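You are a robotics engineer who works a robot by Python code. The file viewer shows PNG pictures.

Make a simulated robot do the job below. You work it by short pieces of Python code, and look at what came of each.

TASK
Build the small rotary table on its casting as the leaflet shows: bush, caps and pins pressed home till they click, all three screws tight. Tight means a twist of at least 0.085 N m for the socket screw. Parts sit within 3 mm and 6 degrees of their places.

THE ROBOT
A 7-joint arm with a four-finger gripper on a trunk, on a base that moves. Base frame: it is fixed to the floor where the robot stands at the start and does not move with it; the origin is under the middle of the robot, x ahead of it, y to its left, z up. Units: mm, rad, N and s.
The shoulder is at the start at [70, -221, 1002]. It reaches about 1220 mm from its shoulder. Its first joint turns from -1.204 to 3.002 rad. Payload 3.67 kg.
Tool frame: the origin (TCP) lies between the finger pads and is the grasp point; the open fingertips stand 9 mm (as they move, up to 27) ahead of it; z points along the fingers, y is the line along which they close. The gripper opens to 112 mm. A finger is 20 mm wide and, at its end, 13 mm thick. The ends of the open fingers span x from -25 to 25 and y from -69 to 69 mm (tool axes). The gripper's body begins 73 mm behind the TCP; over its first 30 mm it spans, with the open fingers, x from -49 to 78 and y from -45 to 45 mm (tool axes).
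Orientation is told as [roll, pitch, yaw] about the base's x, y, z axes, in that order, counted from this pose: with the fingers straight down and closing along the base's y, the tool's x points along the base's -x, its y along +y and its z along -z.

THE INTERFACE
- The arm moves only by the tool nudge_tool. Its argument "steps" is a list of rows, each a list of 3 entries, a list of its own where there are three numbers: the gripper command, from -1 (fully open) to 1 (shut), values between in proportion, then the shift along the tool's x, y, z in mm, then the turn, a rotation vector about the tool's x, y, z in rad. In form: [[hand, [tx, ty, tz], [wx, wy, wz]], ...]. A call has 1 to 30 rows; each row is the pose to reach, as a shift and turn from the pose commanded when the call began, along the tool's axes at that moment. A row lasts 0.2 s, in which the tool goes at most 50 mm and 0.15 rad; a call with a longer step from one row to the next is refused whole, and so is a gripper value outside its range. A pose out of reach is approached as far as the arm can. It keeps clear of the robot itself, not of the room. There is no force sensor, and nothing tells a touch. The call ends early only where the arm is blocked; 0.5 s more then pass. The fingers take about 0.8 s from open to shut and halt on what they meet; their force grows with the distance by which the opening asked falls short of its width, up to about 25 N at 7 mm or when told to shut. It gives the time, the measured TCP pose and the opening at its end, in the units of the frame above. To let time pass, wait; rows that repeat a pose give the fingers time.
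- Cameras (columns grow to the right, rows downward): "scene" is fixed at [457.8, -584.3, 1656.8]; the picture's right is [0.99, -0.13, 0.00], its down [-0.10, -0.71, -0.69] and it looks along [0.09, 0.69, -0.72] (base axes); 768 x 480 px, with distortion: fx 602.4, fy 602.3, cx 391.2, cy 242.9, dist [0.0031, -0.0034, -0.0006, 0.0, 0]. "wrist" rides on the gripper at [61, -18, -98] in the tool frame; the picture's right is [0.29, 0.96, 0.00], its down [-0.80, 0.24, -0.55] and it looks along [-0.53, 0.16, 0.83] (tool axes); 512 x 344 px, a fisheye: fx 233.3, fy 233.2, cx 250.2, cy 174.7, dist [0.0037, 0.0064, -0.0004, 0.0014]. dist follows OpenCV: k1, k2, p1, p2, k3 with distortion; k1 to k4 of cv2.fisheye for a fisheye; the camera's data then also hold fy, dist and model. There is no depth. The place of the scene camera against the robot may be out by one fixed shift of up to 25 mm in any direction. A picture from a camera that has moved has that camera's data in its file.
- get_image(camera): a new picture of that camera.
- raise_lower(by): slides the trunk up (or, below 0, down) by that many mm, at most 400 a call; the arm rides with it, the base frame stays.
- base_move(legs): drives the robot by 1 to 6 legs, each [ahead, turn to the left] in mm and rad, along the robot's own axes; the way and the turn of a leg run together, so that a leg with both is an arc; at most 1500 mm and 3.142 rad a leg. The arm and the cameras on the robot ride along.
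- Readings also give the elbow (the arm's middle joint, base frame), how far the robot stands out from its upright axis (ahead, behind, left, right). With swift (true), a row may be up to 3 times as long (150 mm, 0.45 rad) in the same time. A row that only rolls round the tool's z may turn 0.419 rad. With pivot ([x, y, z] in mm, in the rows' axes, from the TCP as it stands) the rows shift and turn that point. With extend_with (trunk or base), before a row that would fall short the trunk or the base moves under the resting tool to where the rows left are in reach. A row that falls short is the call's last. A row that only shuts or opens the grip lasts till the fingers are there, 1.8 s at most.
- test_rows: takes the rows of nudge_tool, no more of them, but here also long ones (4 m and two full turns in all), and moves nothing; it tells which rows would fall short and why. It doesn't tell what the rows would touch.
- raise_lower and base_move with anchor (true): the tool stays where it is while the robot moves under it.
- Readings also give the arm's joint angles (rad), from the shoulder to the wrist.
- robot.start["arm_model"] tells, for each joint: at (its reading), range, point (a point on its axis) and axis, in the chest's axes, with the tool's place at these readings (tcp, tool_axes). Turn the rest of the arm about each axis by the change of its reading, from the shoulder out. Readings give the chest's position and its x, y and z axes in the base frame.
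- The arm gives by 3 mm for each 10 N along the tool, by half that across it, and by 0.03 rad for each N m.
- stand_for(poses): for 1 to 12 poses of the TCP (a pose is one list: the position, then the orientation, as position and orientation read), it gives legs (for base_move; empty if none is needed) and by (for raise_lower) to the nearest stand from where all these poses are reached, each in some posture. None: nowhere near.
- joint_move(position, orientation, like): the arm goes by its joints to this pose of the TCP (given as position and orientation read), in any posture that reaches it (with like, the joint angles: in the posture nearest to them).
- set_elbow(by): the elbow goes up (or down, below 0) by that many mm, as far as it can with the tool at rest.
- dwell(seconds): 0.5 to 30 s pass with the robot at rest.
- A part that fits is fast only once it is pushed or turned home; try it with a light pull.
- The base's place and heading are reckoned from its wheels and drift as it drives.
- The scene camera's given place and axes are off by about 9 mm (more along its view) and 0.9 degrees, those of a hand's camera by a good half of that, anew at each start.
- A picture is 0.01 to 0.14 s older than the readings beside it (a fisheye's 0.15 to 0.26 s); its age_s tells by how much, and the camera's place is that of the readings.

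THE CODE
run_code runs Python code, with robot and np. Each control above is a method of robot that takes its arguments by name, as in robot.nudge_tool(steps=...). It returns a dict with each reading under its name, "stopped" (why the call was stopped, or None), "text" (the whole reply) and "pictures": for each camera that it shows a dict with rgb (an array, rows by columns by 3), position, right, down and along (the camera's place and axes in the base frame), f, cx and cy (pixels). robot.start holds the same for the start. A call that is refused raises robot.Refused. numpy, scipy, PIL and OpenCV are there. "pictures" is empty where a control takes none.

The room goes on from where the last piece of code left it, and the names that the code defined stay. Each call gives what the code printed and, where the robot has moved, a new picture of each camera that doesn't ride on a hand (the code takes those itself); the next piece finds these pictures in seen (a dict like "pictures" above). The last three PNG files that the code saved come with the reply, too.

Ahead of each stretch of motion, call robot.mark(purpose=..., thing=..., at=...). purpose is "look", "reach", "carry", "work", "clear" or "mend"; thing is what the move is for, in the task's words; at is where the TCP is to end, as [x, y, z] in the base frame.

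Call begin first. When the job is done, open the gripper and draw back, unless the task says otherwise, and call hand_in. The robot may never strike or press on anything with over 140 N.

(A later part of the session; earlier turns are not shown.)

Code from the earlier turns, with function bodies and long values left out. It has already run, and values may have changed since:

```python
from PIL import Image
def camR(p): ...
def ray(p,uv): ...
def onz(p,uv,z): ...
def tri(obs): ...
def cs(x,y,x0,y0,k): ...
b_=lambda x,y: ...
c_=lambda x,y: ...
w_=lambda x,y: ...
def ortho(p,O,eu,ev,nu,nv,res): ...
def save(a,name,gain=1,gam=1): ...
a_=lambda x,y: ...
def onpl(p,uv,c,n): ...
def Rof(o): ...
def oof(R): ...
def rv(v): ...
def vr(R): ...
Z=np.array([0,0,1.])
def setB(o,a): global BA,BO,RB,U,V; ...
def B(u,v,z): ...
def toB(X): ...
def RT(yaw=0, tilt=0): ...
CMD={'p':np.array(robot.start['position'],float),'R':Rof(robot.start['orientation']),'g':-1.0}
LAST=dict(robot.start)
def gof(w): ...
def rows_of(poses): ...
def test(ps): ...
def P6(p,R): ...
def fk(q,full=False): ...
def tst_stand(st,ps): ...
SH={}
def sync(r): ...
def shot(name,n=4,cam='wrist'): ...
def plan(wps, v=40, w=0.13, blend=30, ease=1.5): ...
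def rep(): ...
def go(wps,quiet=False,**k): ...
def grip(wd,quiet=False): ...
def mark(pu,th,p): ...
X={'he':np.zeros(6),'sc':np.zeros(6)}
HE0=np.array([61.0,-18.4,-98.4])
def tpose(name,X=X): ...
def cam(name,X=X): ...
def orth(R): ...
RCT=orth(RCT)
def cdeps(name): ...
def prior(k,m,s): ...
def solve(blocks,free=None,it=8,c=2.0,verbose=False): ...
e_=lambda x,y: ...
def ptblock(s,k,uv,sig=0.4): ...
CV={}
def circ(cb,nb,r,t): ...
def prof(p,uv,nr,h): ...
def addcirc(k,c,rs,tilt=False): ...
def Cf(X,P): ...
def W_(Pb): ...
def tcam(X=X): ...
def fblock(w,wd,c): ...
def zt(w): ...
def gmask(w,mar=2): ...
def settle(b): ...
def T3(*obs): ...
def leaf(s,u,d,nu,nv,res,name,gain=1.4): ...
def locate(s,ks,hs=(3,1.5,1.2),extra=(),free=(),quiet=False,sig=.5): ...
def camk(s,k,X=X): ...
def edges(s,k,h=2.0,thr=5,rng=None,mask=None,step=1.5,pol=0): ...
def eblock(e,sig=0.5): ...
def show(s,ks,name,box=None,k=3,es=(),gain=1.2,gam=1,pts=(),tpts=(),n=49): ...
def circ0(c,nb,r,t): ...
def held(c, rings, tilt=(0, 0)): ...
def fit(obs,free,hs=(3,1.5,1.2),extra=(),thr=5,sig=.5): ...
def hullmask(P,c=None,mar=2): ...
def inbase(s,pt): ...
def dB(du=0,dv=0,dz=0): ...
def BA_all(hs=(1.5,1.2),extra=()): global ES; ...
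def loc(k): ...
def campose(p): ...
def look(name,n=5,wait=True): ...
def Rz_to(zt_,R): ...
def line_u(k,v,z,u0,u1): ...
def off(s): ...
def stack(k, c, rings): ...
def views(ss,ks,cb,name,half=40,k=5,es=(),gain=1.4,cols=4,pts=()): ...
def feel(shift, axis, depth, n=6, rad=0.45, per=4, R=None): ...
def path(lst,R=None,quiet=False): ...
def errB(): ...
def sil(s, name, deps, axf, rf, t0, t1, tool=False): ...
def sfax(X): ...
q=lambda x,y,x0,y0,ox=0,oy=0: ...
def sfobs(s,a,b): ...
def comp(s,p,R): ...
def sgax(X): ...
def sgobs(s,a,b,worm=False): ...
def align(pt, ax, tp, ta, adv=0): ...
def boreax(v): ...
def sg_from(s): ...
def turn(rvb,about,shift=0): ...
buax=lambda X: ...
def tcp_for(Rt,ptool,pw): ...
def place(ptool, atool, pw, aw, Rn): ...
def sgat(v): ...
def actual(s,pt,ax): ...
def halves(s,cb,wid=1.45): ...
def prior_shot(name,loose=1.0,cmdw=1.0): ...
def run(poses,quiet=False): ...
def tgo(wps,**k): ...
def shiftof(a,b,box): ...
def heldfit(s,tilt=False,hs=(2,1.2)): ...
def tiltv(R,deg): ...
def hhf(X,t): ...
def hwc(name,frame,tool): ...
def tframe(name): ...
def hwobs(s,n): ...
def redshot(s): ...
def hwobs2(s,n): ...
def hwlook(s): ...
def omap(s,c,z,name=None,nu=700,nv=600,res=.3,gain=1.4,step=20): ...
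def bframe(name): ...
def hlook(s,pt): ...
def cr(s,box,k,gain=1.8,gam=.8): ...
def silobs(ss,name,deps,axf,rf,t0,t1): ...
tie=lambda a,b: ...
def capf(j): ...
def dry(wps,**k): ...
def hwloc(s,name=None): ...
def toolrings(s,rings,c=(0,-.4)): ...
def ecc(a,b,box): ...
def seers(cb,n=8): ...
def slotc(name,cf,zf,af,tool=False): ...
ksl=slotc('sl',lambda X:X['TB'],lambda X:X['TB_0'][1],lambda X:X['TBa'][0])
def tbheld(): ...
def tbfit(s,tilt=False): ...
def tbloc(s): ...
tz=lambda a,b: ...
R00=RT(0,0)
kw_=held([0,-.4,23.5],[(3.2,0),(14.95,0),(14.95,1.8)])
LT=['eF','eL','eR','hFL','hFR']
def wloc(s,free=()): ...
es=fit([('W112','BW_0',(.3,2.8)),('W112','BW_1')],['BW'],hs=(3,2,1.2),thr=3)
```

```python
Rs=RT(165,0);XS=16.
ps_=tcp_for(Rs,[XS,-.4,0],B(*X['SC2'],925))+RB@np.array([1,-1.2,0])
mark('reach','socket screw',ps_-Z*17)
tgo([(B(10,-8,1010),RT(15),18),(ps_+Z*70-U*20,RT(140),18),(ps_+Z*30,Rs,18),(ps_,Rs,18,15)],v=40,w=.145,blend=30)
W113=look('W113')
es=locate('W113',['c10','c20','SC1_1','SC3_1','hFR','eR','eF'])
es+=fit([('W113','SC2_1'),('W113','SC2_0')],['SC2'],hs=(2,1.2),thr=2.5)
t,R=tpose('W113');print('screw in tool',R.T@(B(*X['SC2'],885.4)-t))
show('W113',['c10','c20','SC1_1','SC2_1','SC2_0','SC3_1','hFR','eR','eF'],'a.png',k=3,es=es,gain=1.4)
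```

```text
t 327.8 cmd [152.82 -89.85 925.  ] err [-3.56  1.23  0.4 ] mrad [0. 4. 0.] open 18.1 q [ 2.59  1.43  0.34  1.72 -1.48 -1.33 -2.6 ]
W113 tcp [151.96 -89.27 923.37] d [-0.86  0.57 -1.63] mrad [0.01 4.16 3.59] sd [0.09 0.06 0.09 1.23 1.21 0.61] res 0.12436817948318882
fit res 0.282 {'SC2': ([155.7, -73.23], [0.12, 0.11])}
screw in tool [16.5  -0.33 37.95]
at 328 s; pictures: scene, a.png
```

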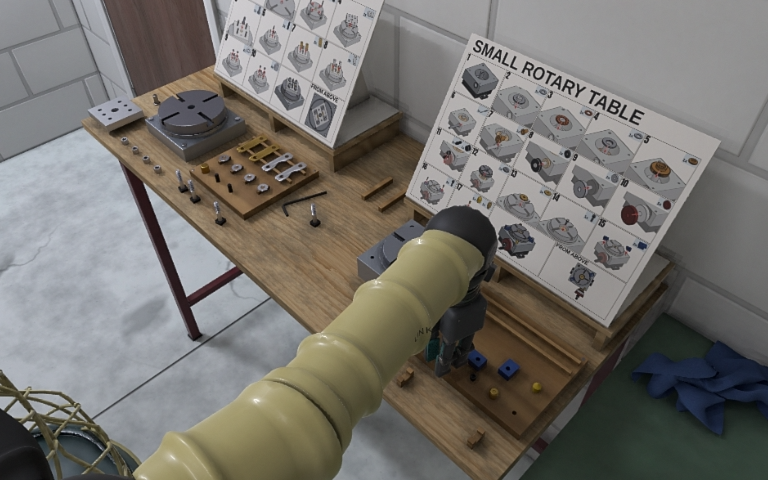

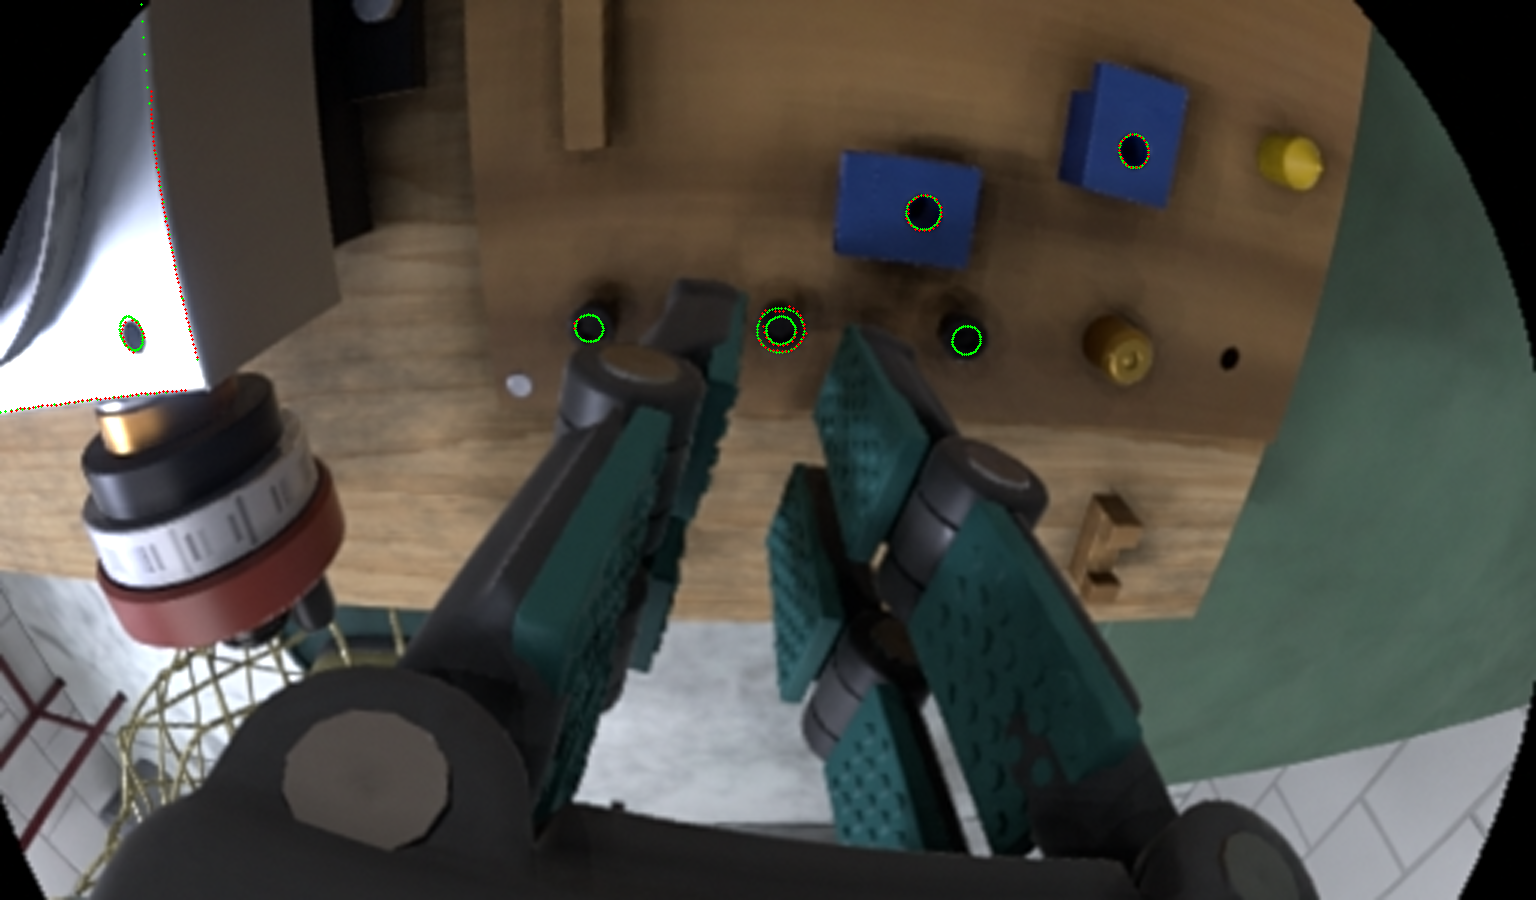

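```python
go([(dB(0,0,-15.8),Rs,18,9)],ease=1.5)
grip(0)
W114=look('W114');es=locate('W114',['c10','c20','SC1_1','SC3_1','hFR','eR','eF'])
mark('carry','socket screw',B(-0.7,-14.5,992))
path([(0,0,3),(0,0,8),(0,0,16),(0,0,28),(0,0,40)])
W115=look('W115')
t,R=tpose('W114');h0=R.T@(B(*X['SC2'],885.4)-t);print(h0)
ksc=held([h0[0],-.4,h0[2]],[(2.9,0),(4.6,0),(4.6,5.5),(2.7,21)])
Image.fromarray(np.hstack([show(s,ksc,None,(235,90,285,150),14,gain=3,gam=.7,n=17) for s in ('W114','W115')])).save('a.png')
S115=shot('S115',8,'scene')
```

```text
t 330.2 cmd [152.82 -89.85 909.2 ] err [-1.43  1.84 -0.3 ] mrad [0. 4. 0.] open 18.1 q [ 2.56  1.42  0.33  1.72 -1.48 -1.3  -2.6 ]
t 330.9 cmd [152.82 -89.85 909.2 ] err [-2.81  0.89  2.4 ] mrad [1. 4. 0.] open 0.1 q [ 2.56  1.42  0.33  1.71 -1.48 -1.3  -2.61]
W114 tcp [151.41 -89.32 909.98] d [-1.41  0.53  0.78] mrad [1.24 4.11 3.9 ] sd [0.07 0.05 0.08 1.14 1.16 0.6 ] res 0.13563955090847607
t 332.9 cmd [152.82 -89.85 949.2 ] err [ 0.01  1.74 -0.8 ] mrad [ 0.  5. -2.] open 0.1 q [ 2.64  1.45  0.35  1.72 -1.49 -1.4  -2.6 ]
[16.64  0.15 24.59]
at 333 s; pictures: scene, a.png
```

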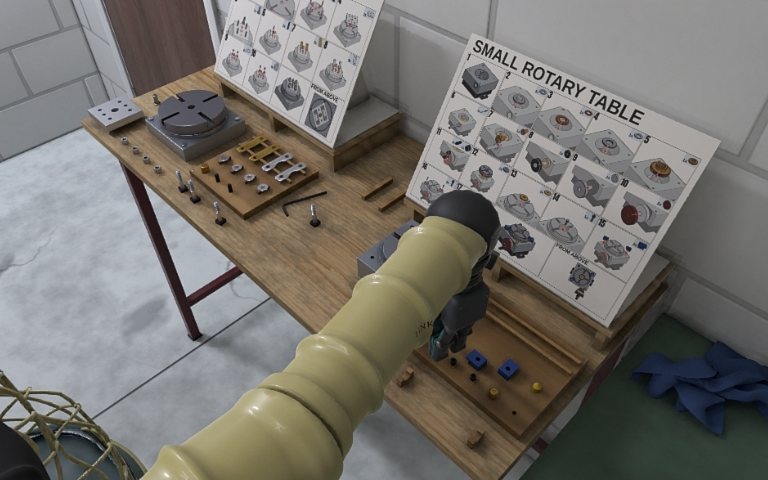

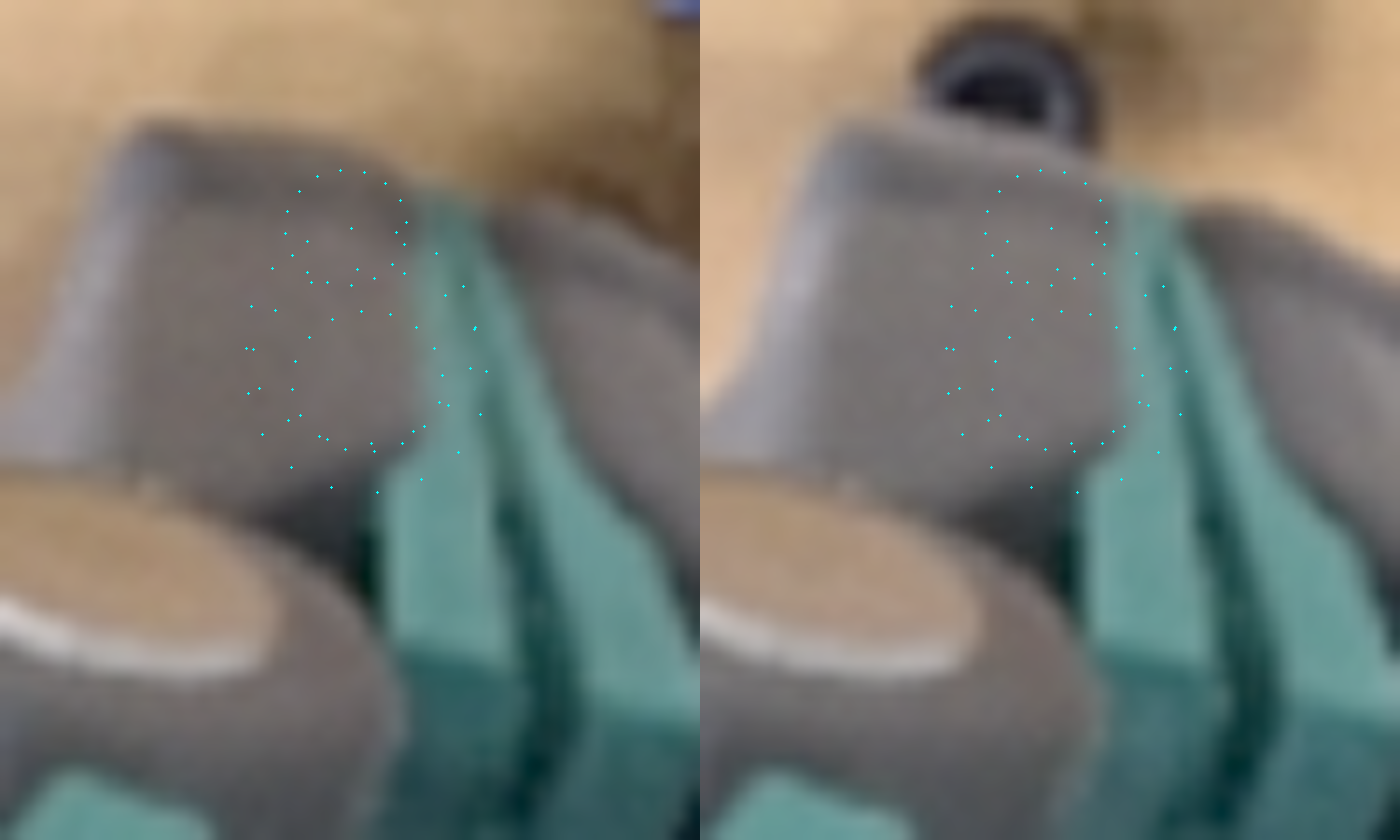

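```python
mark('mend','socket screw',B(152,-89,905))
grip(18,True)
go([(B(152.82,-89.85,906.2),Rs,18,15)],ease=1.5)
W116=look('W116');es=locate('W116',['c10','c20','SC1_1','SC3_1','hFR','eR','eF'])
es+=fit([('W116','SC2_1'),('W116','SC2_0')],['SC2'],hs=(2,1.2),thr=1.5)
t,R=tpose('W116');h0=R.T@(B(*X['SC2'],885.4)-t);print('screw in tool',h0)
show('W116',['SC2_0','SC2_1','SC2_2'],'a.png',(235,90,285,150),14,gain=3,gam=.7,n=17,es=es)
```

```text
t 336.6 cmd [152.82 -89.85 906.2 ] err [-0.92  2.34  0.4 ] mrad [0. 5. 0.] open 17.9 q [ 2.56  1.42  0.32  1.71 -1.48 -1.29 -2.6 ]
W116 tcp [152.68 -88.81 905.7 ] d [-0.14  1.04 -0.5 ] mrad [-0.66  5.31  3.72] sd [0.07 0.05 0.08 1.17 1.18 0.62] res 0.13653296545785945
fit res 0.154 {'SC2': ([155.4, -73.28], [0.1, 0.11])}
screw in tool [15.75 -1.23 20.28]
at 337 s; pictures: scene, a.png
```

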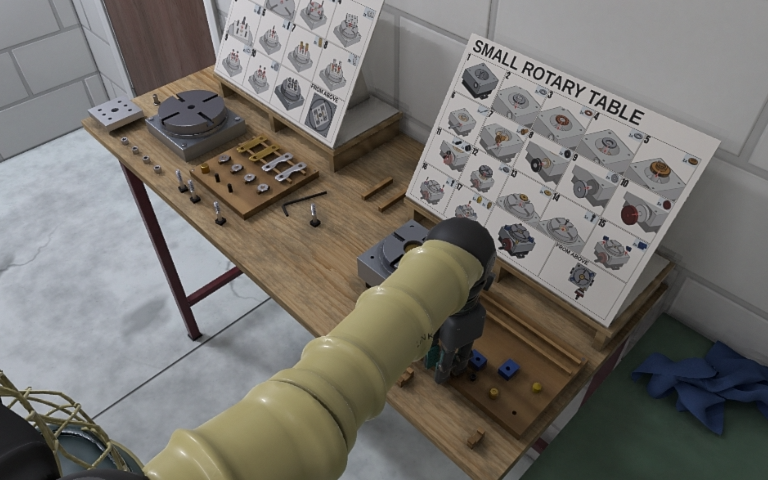

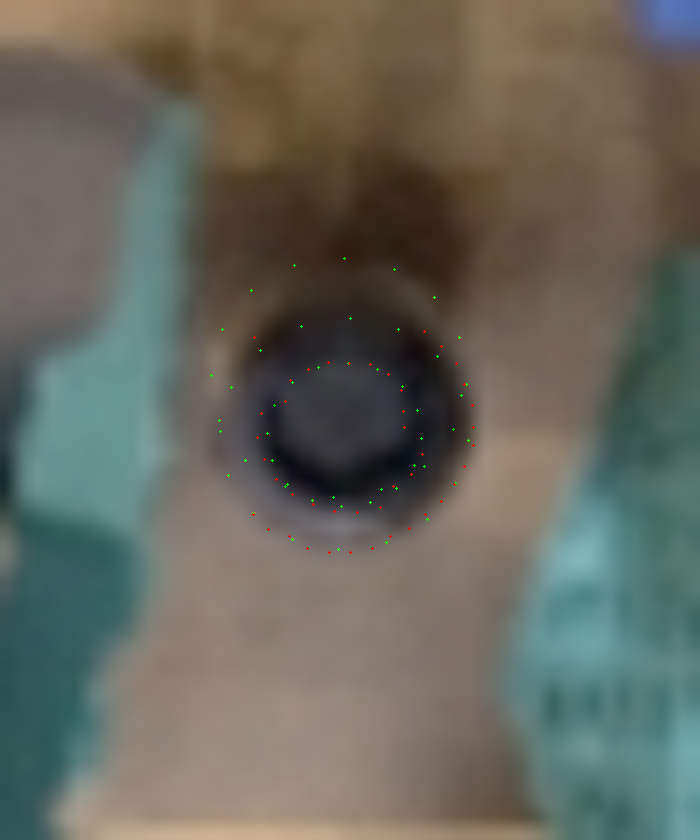

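```python
run([(dB(-.6,.2,-1),Rs,CMD['g'])],True)
grip(0)
W117=look('W117');es=locate('W117',['c10','c20','SC1_1','SC3_1','hFR','eR','eF'])
t,R=tpose('W117');h0=R.T@(B(*X['SC2'],885.4)-t);print(h0)
if 6<LAST['opening']<11:
    mark('carry','socket screw',B(-0.7,-14.5,992))
    path([(0,0,3),(0,0,8),(0,0,16),(0,0,28),(0,0,40)])
    W118=look('W118')
    ksc=held([h0[0],-.4,h0[2]],[(2.9,0),(4.6,0),(4.6,5.5),(2.7,21)])
    Image.fromarray(np.hstack([show(s,ksc,None,(235,90,285,150),14,gain=3,gam=.7,n=17) for s in ('W117','W118')])).save('a.png')
```

```text
t 338.4 cmd [152.22 -89.65 905.2 ] err [-0.97  1.63  0.1 ] mrad [-2.  6.  0.] open 9.9 q [ 2.56  1.42  0.32  1.71 -1.48 -1.29 -2.6 ]
W117 tcp [152.04 -89.3  904.32] d [-0.18  0.35 -0.88] mrad [-1.12  7.11  3.59] sd [0.06 0.05 0.08 1.13 1.16 0.61] res 0.14646693075872358
[16.4  -0.71 18.88]
t 340.4 cmd [152.22 -89.65 945.2 ] err [-1.37  0.8   0.7 ] mrad [-2.  6.  0.] open 9.9 q [ 2.64  1.44  0.33  1.72 -1.48 -1.38 -2.6 ]
at 341 s; pictures: scene, a.png
```

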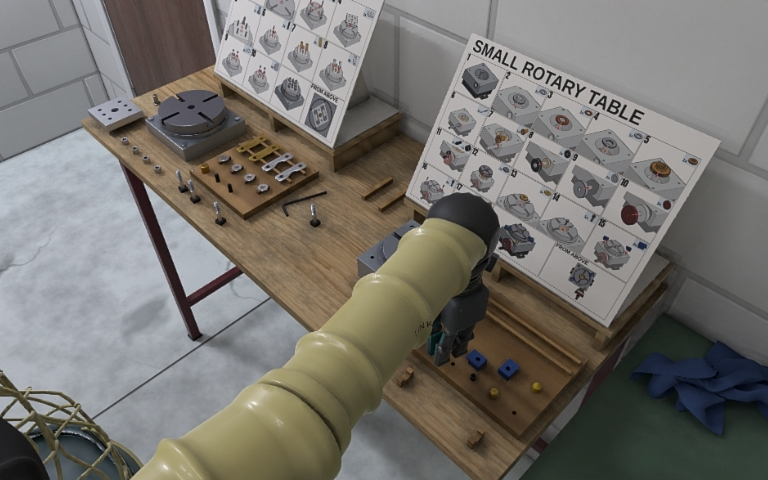

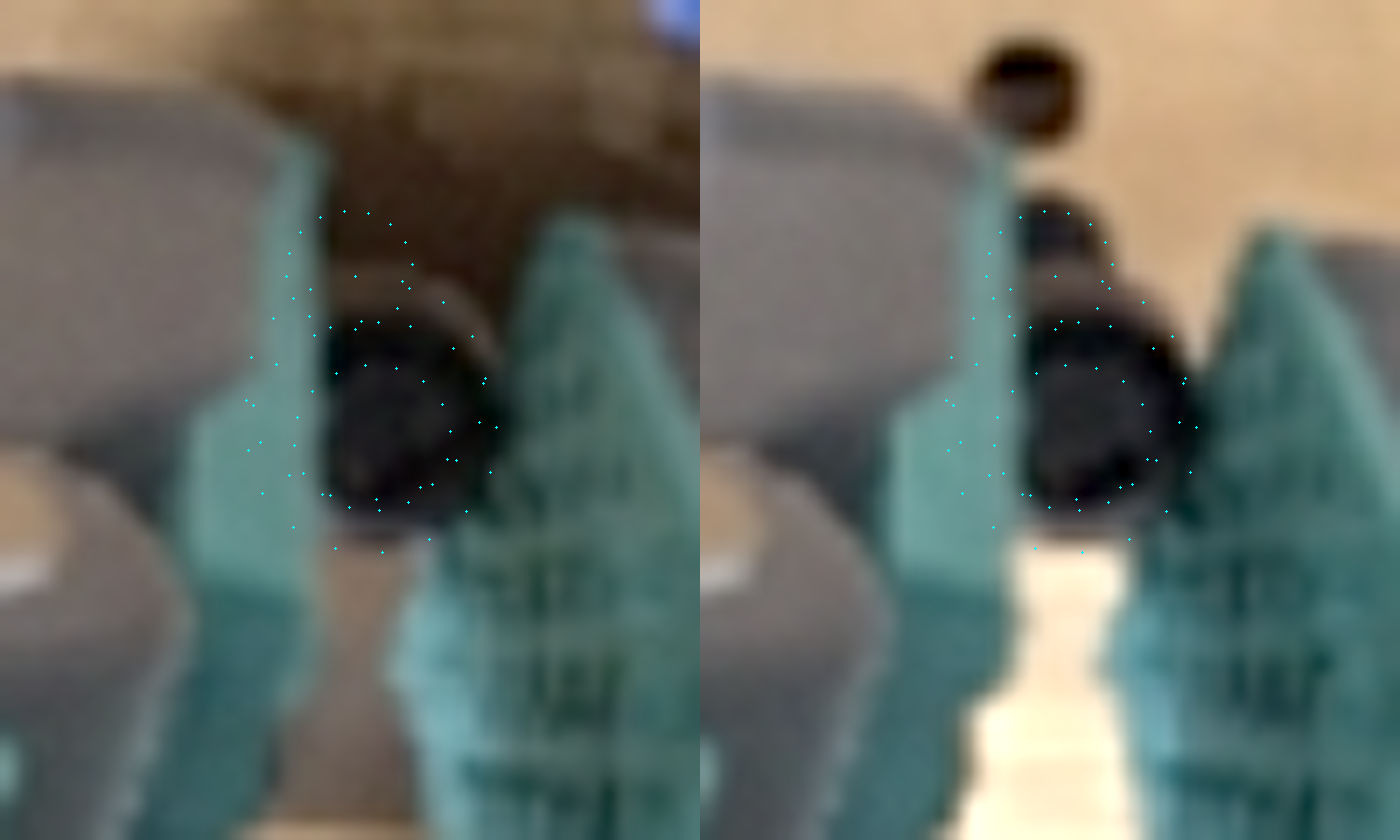

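```python
X['H'][0]=16.8;X['H3r']=np.array([2.7,22.])
Rs2=RT(172,0)
pt_=tcp_for(Rs2,[16.8,-.4,0],B(-.7,1.7,995))+RB@np.array([.7,-.9,0])
tgo([(B(150,-89,1008),Rs,None,30),(pt_+Z*18+U*15,Rs2),(pt_+Z*10,Rs2,None,15),(pt_,Rs2,None,8)],v=38,blend=20)
W119=look('W119')
LT2=['eF','eL','eR','eBk','hFL','hFR','hBL','hBR','TB_0','TB_1']+ksl
def tloc(s):
    SH[s]['hmask']=SH[s]['mask']|hullmask(np.vstack([CV[k][1](X,np.linspace(0,6.28,20)) for k in ksc]),mar=2)
    tm=hullmask(np.vstack([CV[k][1](X,np.linspace(0,6.28,60)) for k in ('TB_0','TB_2','TB_3')]),cam(s),mar=3)
    for h in (3,1.5,1.2):
        es=[e for e in [edges(s,k,h,mask=SH[s]['hmask']|tm) for k in LT2[:8]]+[edges(s,k,h) for k in LT2[8:]] if e]
        sd=solve([SH[s]['prior']]+[eblock(e) for e in es],free=['T'+s],it=5)
    t,R=tpose(s);print(s,'tcp',toB(t),'d',X['T'+s][:3]@RB,'mrad',X['T'+s][3:]@RB,'sd',sd['T'+s][:3],'res',np.median(np.abs(np.concatenate([eblock(e)[1](X) for e in es])))*.5)
    return es
es=tloc('W119')
print('tip',inbase('W119',X['H']+[0,0,22]))
show('W119',LT2+['BW_0','BW_1']+ksc,'a.png',k=3,es=es,gain=1.4)
show('W119',['BW_0','BW_1','posth']+ksc,'b.png',(235,80,295,150),14,gain=2.4,gam=.7,n=17)
```

```text
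t 343.4 cmd [ -1.94 -15.89 995.  ] err [-4.55  1.12  0.7 ] mrad [-4.  3. -1.] open 9.9 q [ 2.41  1.1   0.49  1.75 -1.26 -1.23 -2.52]
W119 tcp [  0.7  -16.19 994.58] d [ 2.64 -0.3  -0.42] mrad [ 0.37 10.88 -5.28] sd [0.06 0.05 0.08] res 0.29727831175393754
tip [  2.28   0.51 953.69]
at 344 s; pictures: scene, a.png, b.png
```

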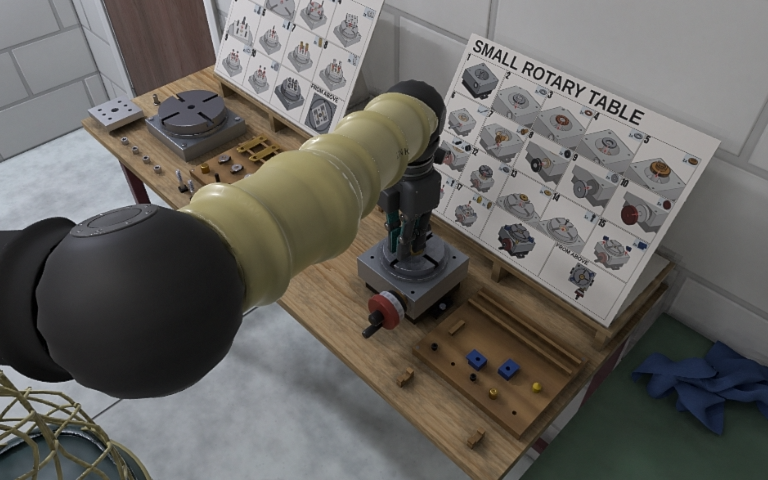

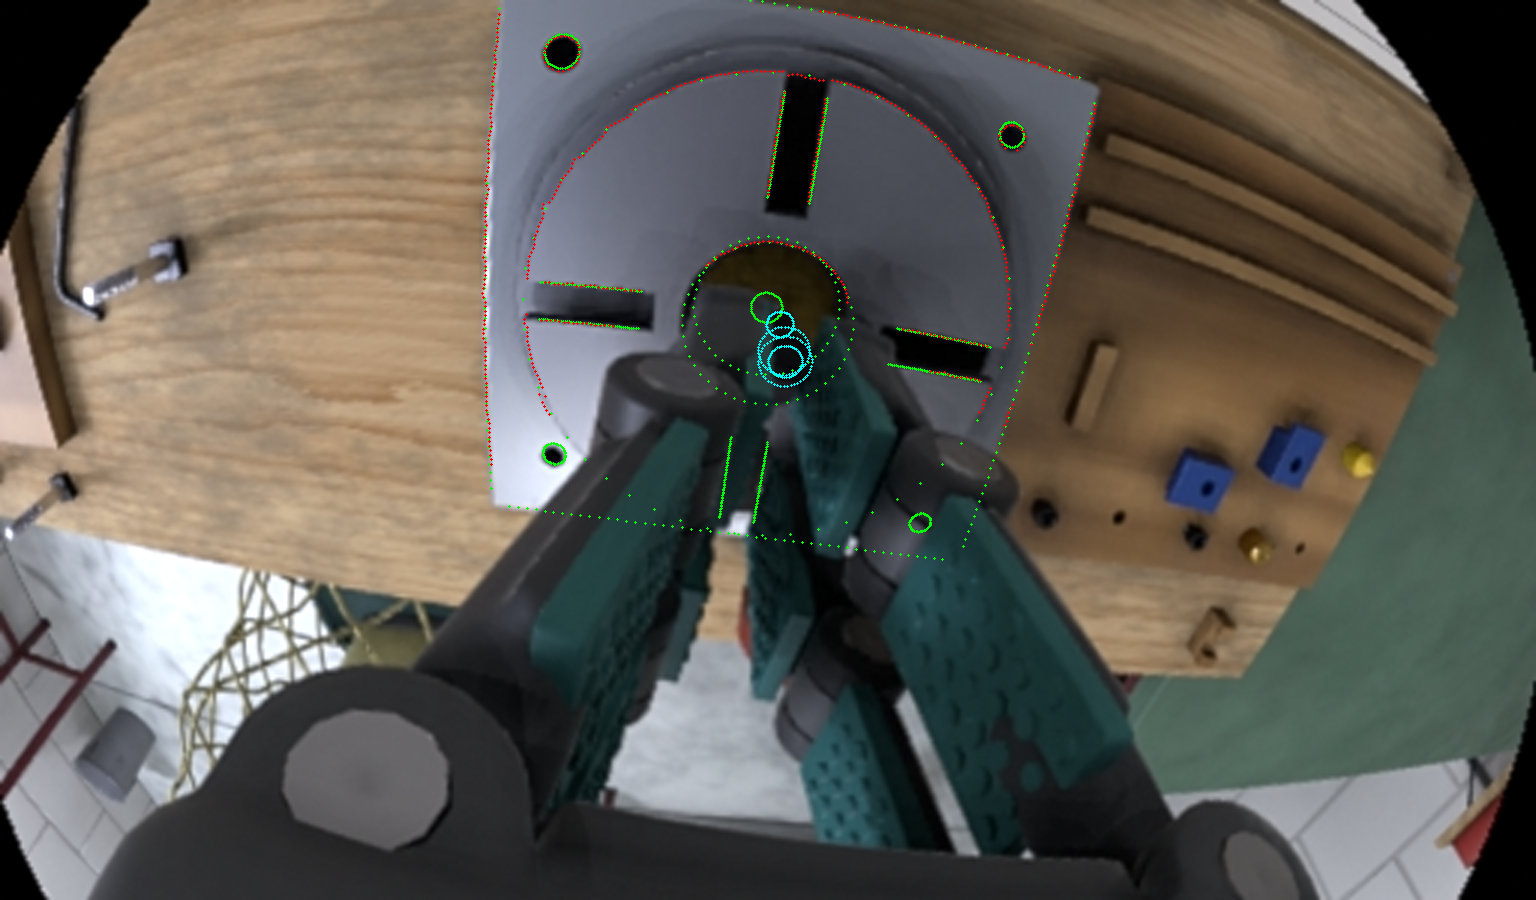

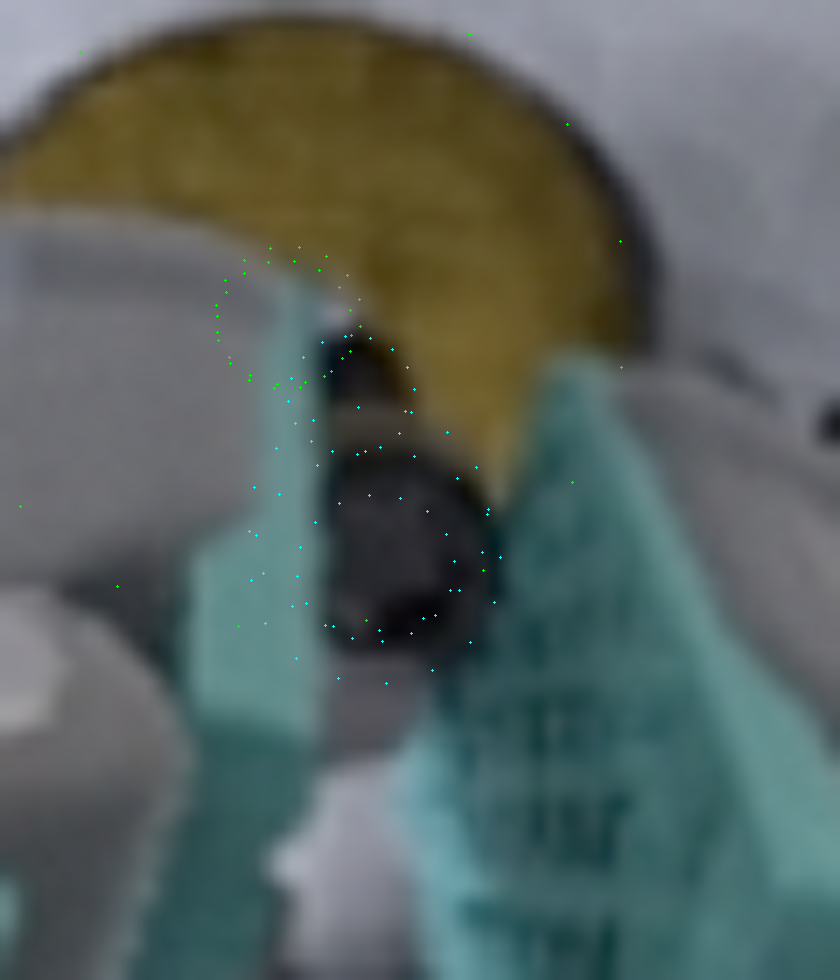

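```python
for s in ('W113','W114','W116','W117','W119'):
    p=SH[s];R2=orth(camR(p))@RCT.T;print(s,'cmd',toB(p['cmd'][0]),'read',toB(p['tcp'])-toB(p['cmd'][0]),toB(p['position']-R2@HE0)-toB(p['cmd'][0]),'vis',X['T'+s][:3]@RB,'rot',1000*vr(R2@p['cmd'][1].T)@RB)
print({k:v for k,v in LAST.items() if k not in('pictures','text')})
W120=look('W120',wait=False);SH['W120']['prior']=prior_shot('W120',loose=4);X['TW120']=X['TW119'].copy();es=tloc('W120')
print('tip',inbase('W120',X['H']+[0,0,22]))
S120=shot('S120',8,'scene')
show('S120',['TB_0','TB_1']+toolrings('W120',[(4.7,18.9),(2.7,41)],(16.8,-.4)),'a.png',(380,215,450,285),13,gain=1.8,gam=.8,n=25)
```

```text
W113 cmd [152.82 -89.85 925.  ] read [-0.82  1.49 -1.5 ] [-0.6   0.8  -1.97] vis [-0.86  0.57 -1.63] rot [-0.6   1.72  2.47]
W114 cmd [152.82 -89.85 909.2 ] read [-2.61  0.99  2.4 ] [-1.69  1.3   0.56] vis [-1.41  0.53  0.78] rot [2.21 1.5  2.25]
W116 cmd [152.82 -89.85 906.2 ] read [-0.95  1.98  0.3 ] [-0.69  1.38  0.33] vis [-0.14  1.04 -0.5 ] rot [-0.52  2.2   2.8 ]
W117 cmd [152.22 -89.65 905.2 ] read [-0.97  1.63  0.2 ] [ 0.13  0.77 -1.19] vis [-0.18  0.35 -0.88] rot [-1.84  5.95  1.55]
W119 cmd [ -1.94 -15.89 995.  ] read [ 1.33  1.34 -1.7 ] [ 1.22  1.05 -0.96] vis [ 2.64 -0.3  -0.42] rot [-2.97  4.72 -1.27]
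{'stopped': None, 't': 343.9, 'position': [578.8, 74.1, 993.3], 'orientation': [-0.004, -0.003, -2.622], 'opening': 9.9, 'joint angles': [2.412, 1.107, 0.487, 1.742, -1.264, -1.236, -2.529], 'elbow': [354.1, -326.5, 1363.8], 'trunk travel left (down, up)': [-650.0, 190.0], 'robot x, y, heading': [-295.6, -2.6, 0.744], 'stands out': [785.0, 280.0, 300.0, 774.0], 'chest position': [-295.3, -1.8, 1202.8], 'chest axes': [[0.7364, 0.6765, -0.0004], [-0.6765, 0.7364, 0.0024], [0.0019, -0.0015, 1.0]], 'arm_model': {'at': [2.93931, -0.1316, 0.44366, 1.57237, 0.03072, -1.33029, 0.45326], 'range': [[-1.15192, 2.96706], [-0.40143, 2.56563], [-2.56563, 2.56563], [0.03491, 2.51327], [-2.86234, 2.86234], [-2.00713, 2.00713], [-3.00197, 3.00197]], 'point': [[69.9, -136.0, 0.1], [69.9, -221.4, 0.1], [100.9, -200.9, 151.6], [205.3, -137.5, 496.5], [346.8, -67.3, 495.4], [631.8, 71.5, 417.7], [631.8, 71.5, 362.7]], 'axis': [[0.0, -1.0, 0.0001], [0.9796, 0.0, -0.2008], [0.199, 0.1314, 0.9711], [-0.4443, 0.8954, -0.0301], [0.8732, 0.4253, -0.2381], [0.4379, -0.899, 0.0002], [0.0002, -0.0002, -1.0]], 'slides': [False, False, False, False, False, False, False], 'tcp': [631.8, 71.5, 196.2], 'tool_axes': [[-1.0, 0.0, -0.0002], [0.0, 1.0, -0.0002], [0.0002, -0.0002, -1.0]]}, "joints allow a turn about the tool's z of": [6.283, -0.349], 'out of reach, approached as far as the arm can': "row 16 (row 16: the arm would meet the robot's body; short by 36.0 mm and 0.035 rad)"}
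W120 tcp [  0.96 -16.59 994.03] d [ 2.9  -0.7  -0.97] mrad [ 9.44 16.45 -7.12] sd [0.07 0.07 0.1 ] res 0.23355430975775648
tip [  2.35   0.47 953.28]
at 344 s; pictures: a.png
```

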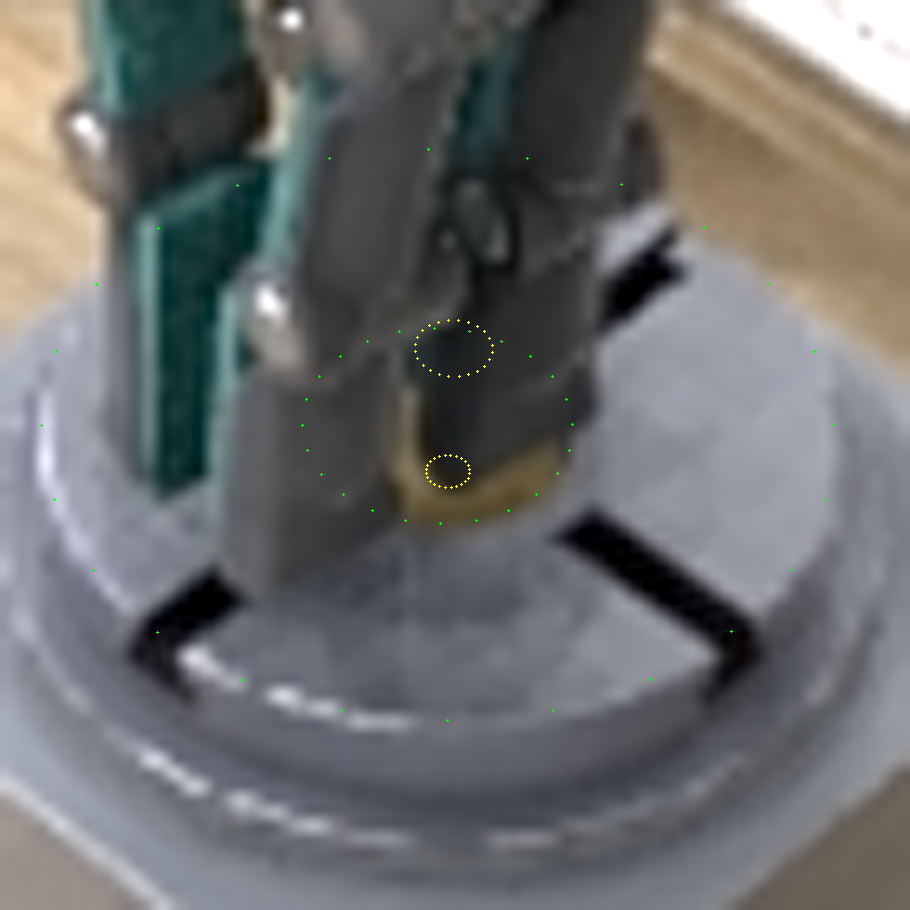

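```python
def yelshot(s):
    p=dict(SH[s]);a=p['rgb'];r=np.clip(a[...,0]-a[...,2],-5,None);p['rgb']=np.repeat(r[...,None],3,2)*3
    p.pop('sp',None);SH[s+'y']=p;X['T'+s+'y']=X['T'+s].copy();return s+'y'
yelshot('W120');yelshot('W112')
X['BW']=np.array([-.7,2.0]);X['BW_0']=np.array([14.95,950.4]);X['BW_1']=np.array([3.2,950.4])
es=fit([('W112y','BW_0',(-.1,3.2)),('W112','BW_1'),('W120y','BW_0',(-.3,.45)),('W120y','BW_0',(2.9,3.4))],['BW','BW_0','BW_1'],hs=(2,1.2),thr=3,extra=[tz('BW_0','BW_1'),prior('BW_0',[14.95,950],[.05,3])])
for e in es: e['s']=e['s'][:4]
Image.fromarray(np.hstack([show(s,['BW_0','BW_1','TB_1'],None,b,9,gain=2,gam=.7,n=33,es=es) for s,b in (('W112',(215,105,290,175)),('W120',(220,72,295,142)))])).save('a.png')
```

```text
fit res 0.142 {'BW': ([-0.53, 2.26], [0.14, 0.42]), 'BW_0': ([14.93, 949.57], [0.05, 0.82]), 'BW_1': ([3.44, 949.57], [0.1, 0.82])}
at 344 s; pictures: a.png
```

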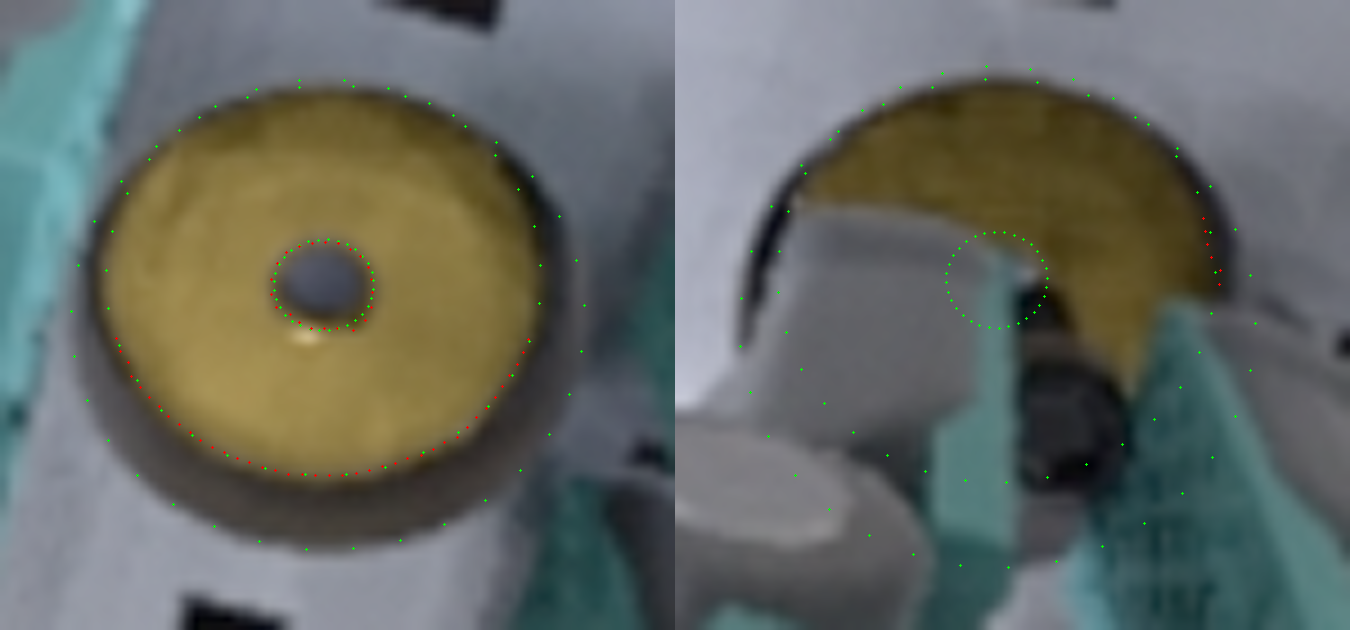

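```python
X['BW']=np.array([-.6,1.7]);X['BW_0']=np.array([14.95,951.]);X['BW_1']=np.array([3.4,951.])
path([(-1.2,.5,-.2),(-2.4,.9,-.5)])
def slook(s,L=22):
    look(s);SH[s]['prior']=prior_shot(s,loose=2);es=tloc(s);print('tip',inbase(s,X['H']+[0,0,L]),'head top',inbase(s,X['H']));return es
es=slook('W121')
show('W121',['BW_1','posth']+ksc,'b.png',(235,80,295,150),14,gain=2.4,gam=.7,n=17)
```

```text
t 344.6 cmd [ -4.34 -14.99 994.5 ] err [-1.09  0.28 -0.3 ] mrad [-1.  3. -2.] open 9.9 q [ 2.41  1.1   0.49  1.74 -1.26 -1.23 -2.53]
W121 tcp [ -3.94 -15.35 994.34] d [ 0.4  -0.36 -0.16] mrad [ 5.71 13.13 -6.51] sd [0.07 0.06 0.09] res 0.2474858082053437
tip [ -2.43   1.56 953.53] head top [ -2.14   1.44 975.53]
at 345 s; pictures: scene, b.png
```

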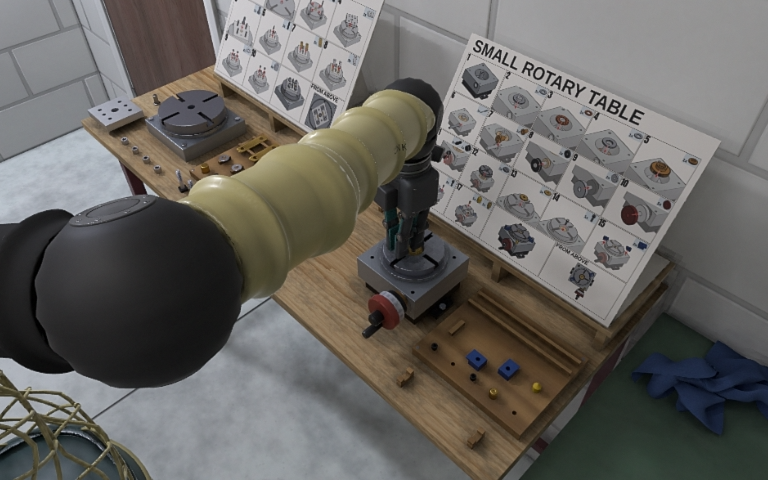

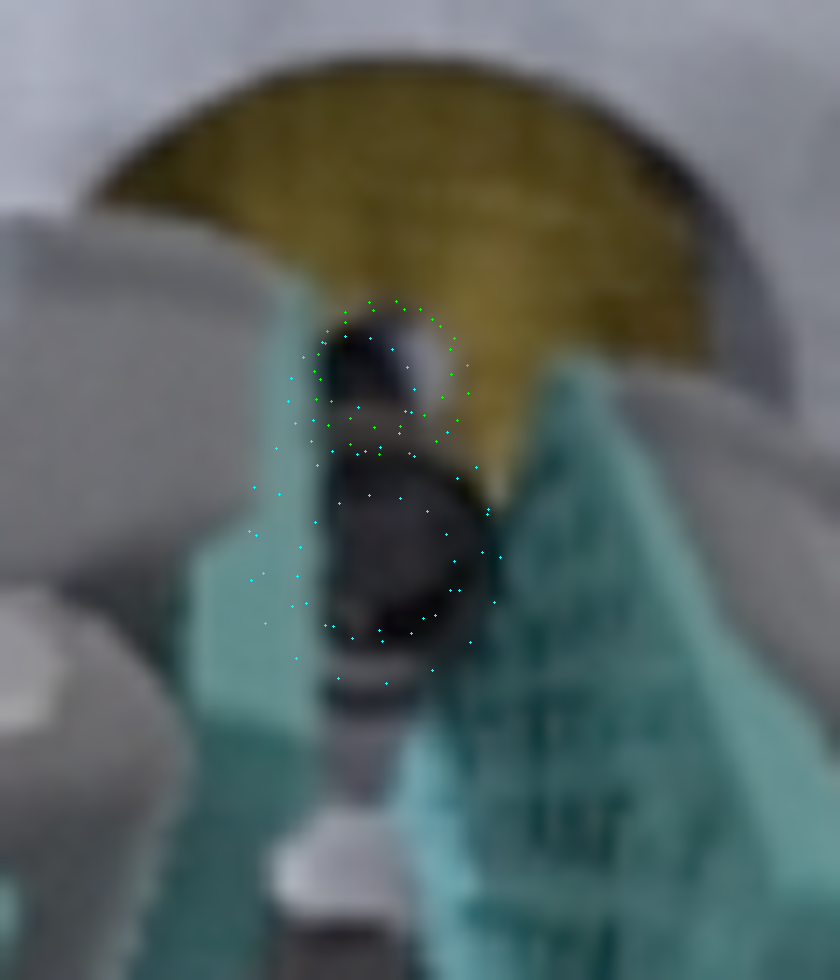

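```python
path([(1.0,0,-.5),(1.6,0,-1.5)])
es=slook('W122')
show('W122',['BW_1','posth']+ksc,'b.png',(235,80,295,150),14,gain=2.4,gam=.7,n=17)
```

```text
t 345.8 cmd [ -2.74 -14.99 993.  ] err [-0.98  1.98  0.5 ] mrad [-3.  3. -4.] open 9.9 q [ 2.4   1.1   0.49  1.74 -1.26 -1.23 -2.53]
W122 tcp [ -2.54 -14.61 993.5 ] d [0.2  0.38 0.5 ] mrad [ 6.08 12.66 -6.23] sd [0.07 0.06 0.09] res 0.24999024550872148
tip [ -1.01   2.32 952.7 ] head top [ -0.74   2.18 974.7 ]
at 346 s; pictures: scene, b.png
```

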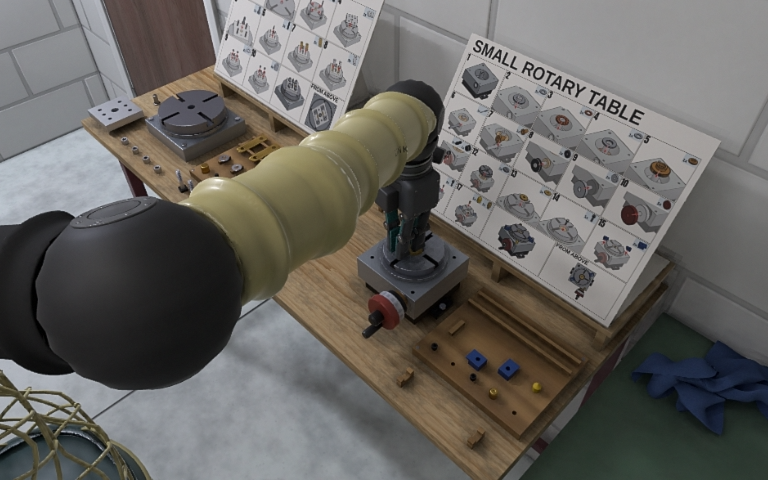

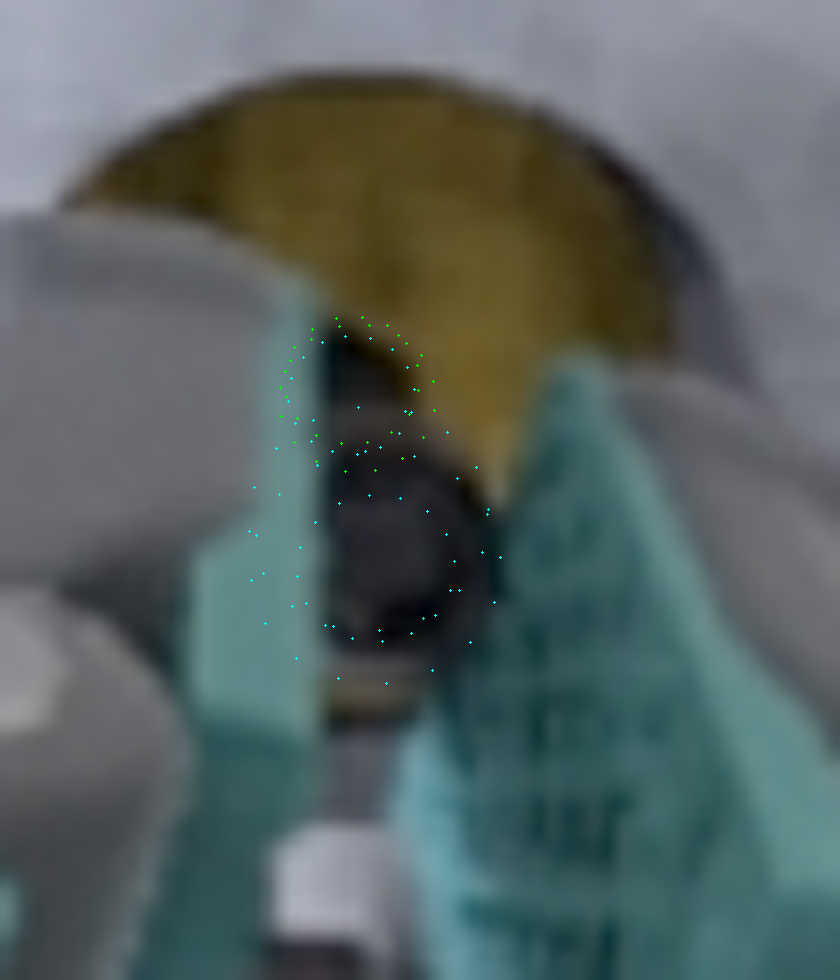

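```python
path([(.1,-.6,-1),(.1,-.6,-2.5),(.1,-.6,-4.2),(.1,-.6,-6)])
es=slook('W123')
show('W123',['BW_1','posth']+ksc,'b.png',(235,80,295,150),14,gain=2.4,gam=.7,n=17)
```

```text
t 347.6 cmd [ -2.64 -15.59 987.  ] err [-0.07  3.06  1.  ] mrad [-3.  3. -4.] open 9.9 q [ 2.4   1.1   0.48  1.74 -1.26 -1.22 -2.53]
W123 tcp [ -2.32 -15.2  987.38] d [0.33 0.4  0.38] mrad [ 6.88 13.4  -6.77] sd [0.06 0.05 0.09] res 0.2658998379460682
tip [ -0.81   1.76 946.6 ] head top [ -0.51   1.61 968.6 ]
at 348 s; pictures: scene, b.png
```

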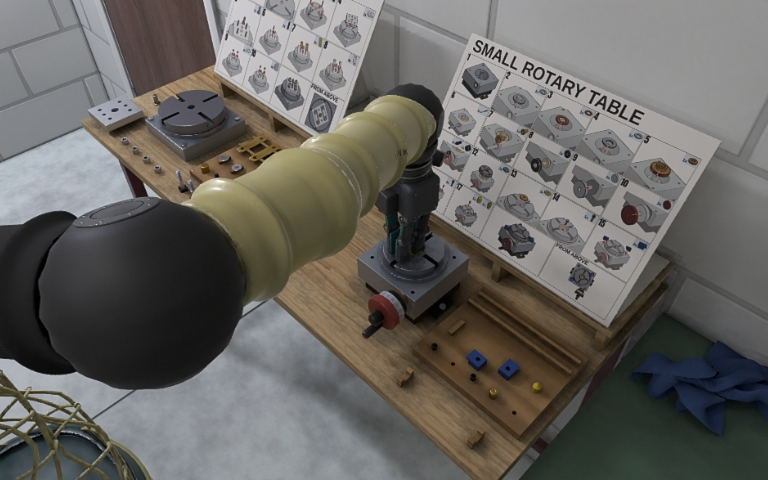

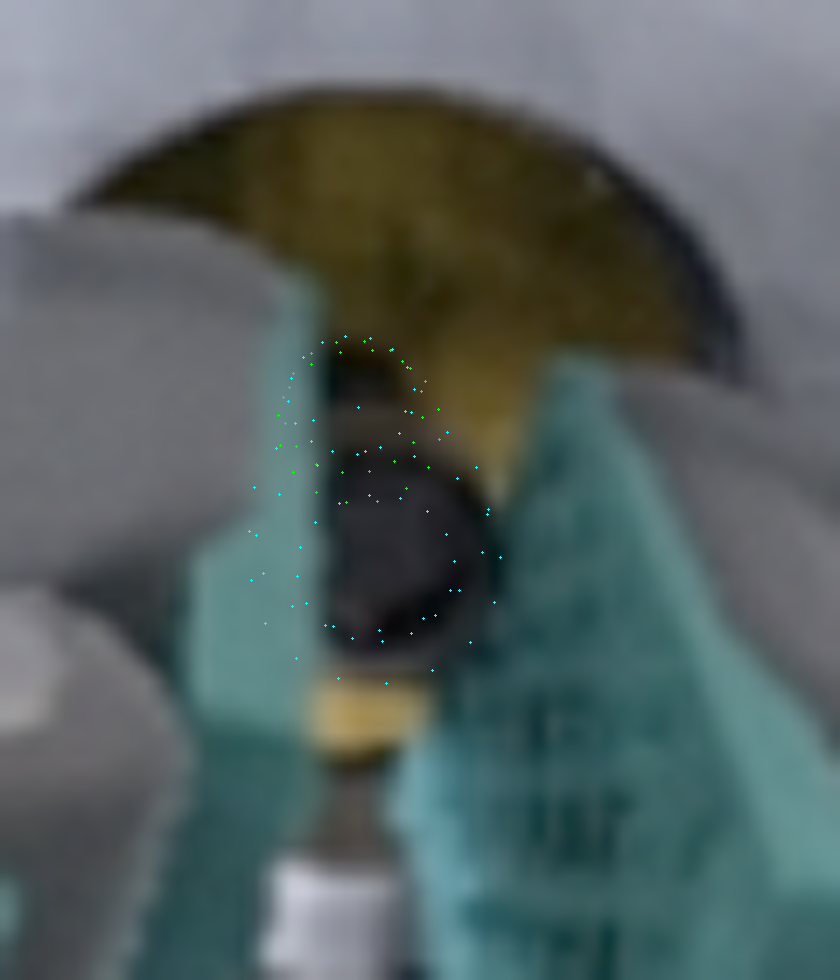

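```python
path([(0,0,-2.1)])
es=slook('W124')
show('W124',['BW_1','posth']+ksc,'b.png',(235,80,295,150),14,gain=2.4,gam=.7,n=17)
```

```text
t 348.6 cmd [ -2.64 -15.59 984.9 ] err [-1.25  1.07  0.4 ] mrad [-3.  3. -2.] open 9.9 q [ 2.4   1.1   0.48  1.74 -1.26 -1.22 -2.53]
W124 tcp [ -2.42 -15.76 985.32] d [ 0.22 -0.17  0.42] mrad [ 7.41 13.72 -6.36] sd [0.05 0.05 0.09] res 0.25904991245435616
tip [ -0.93   1.22 944.55] head top [ -0.63   1.06 966.55]
at 349 s; pictures: scene, b.png
```

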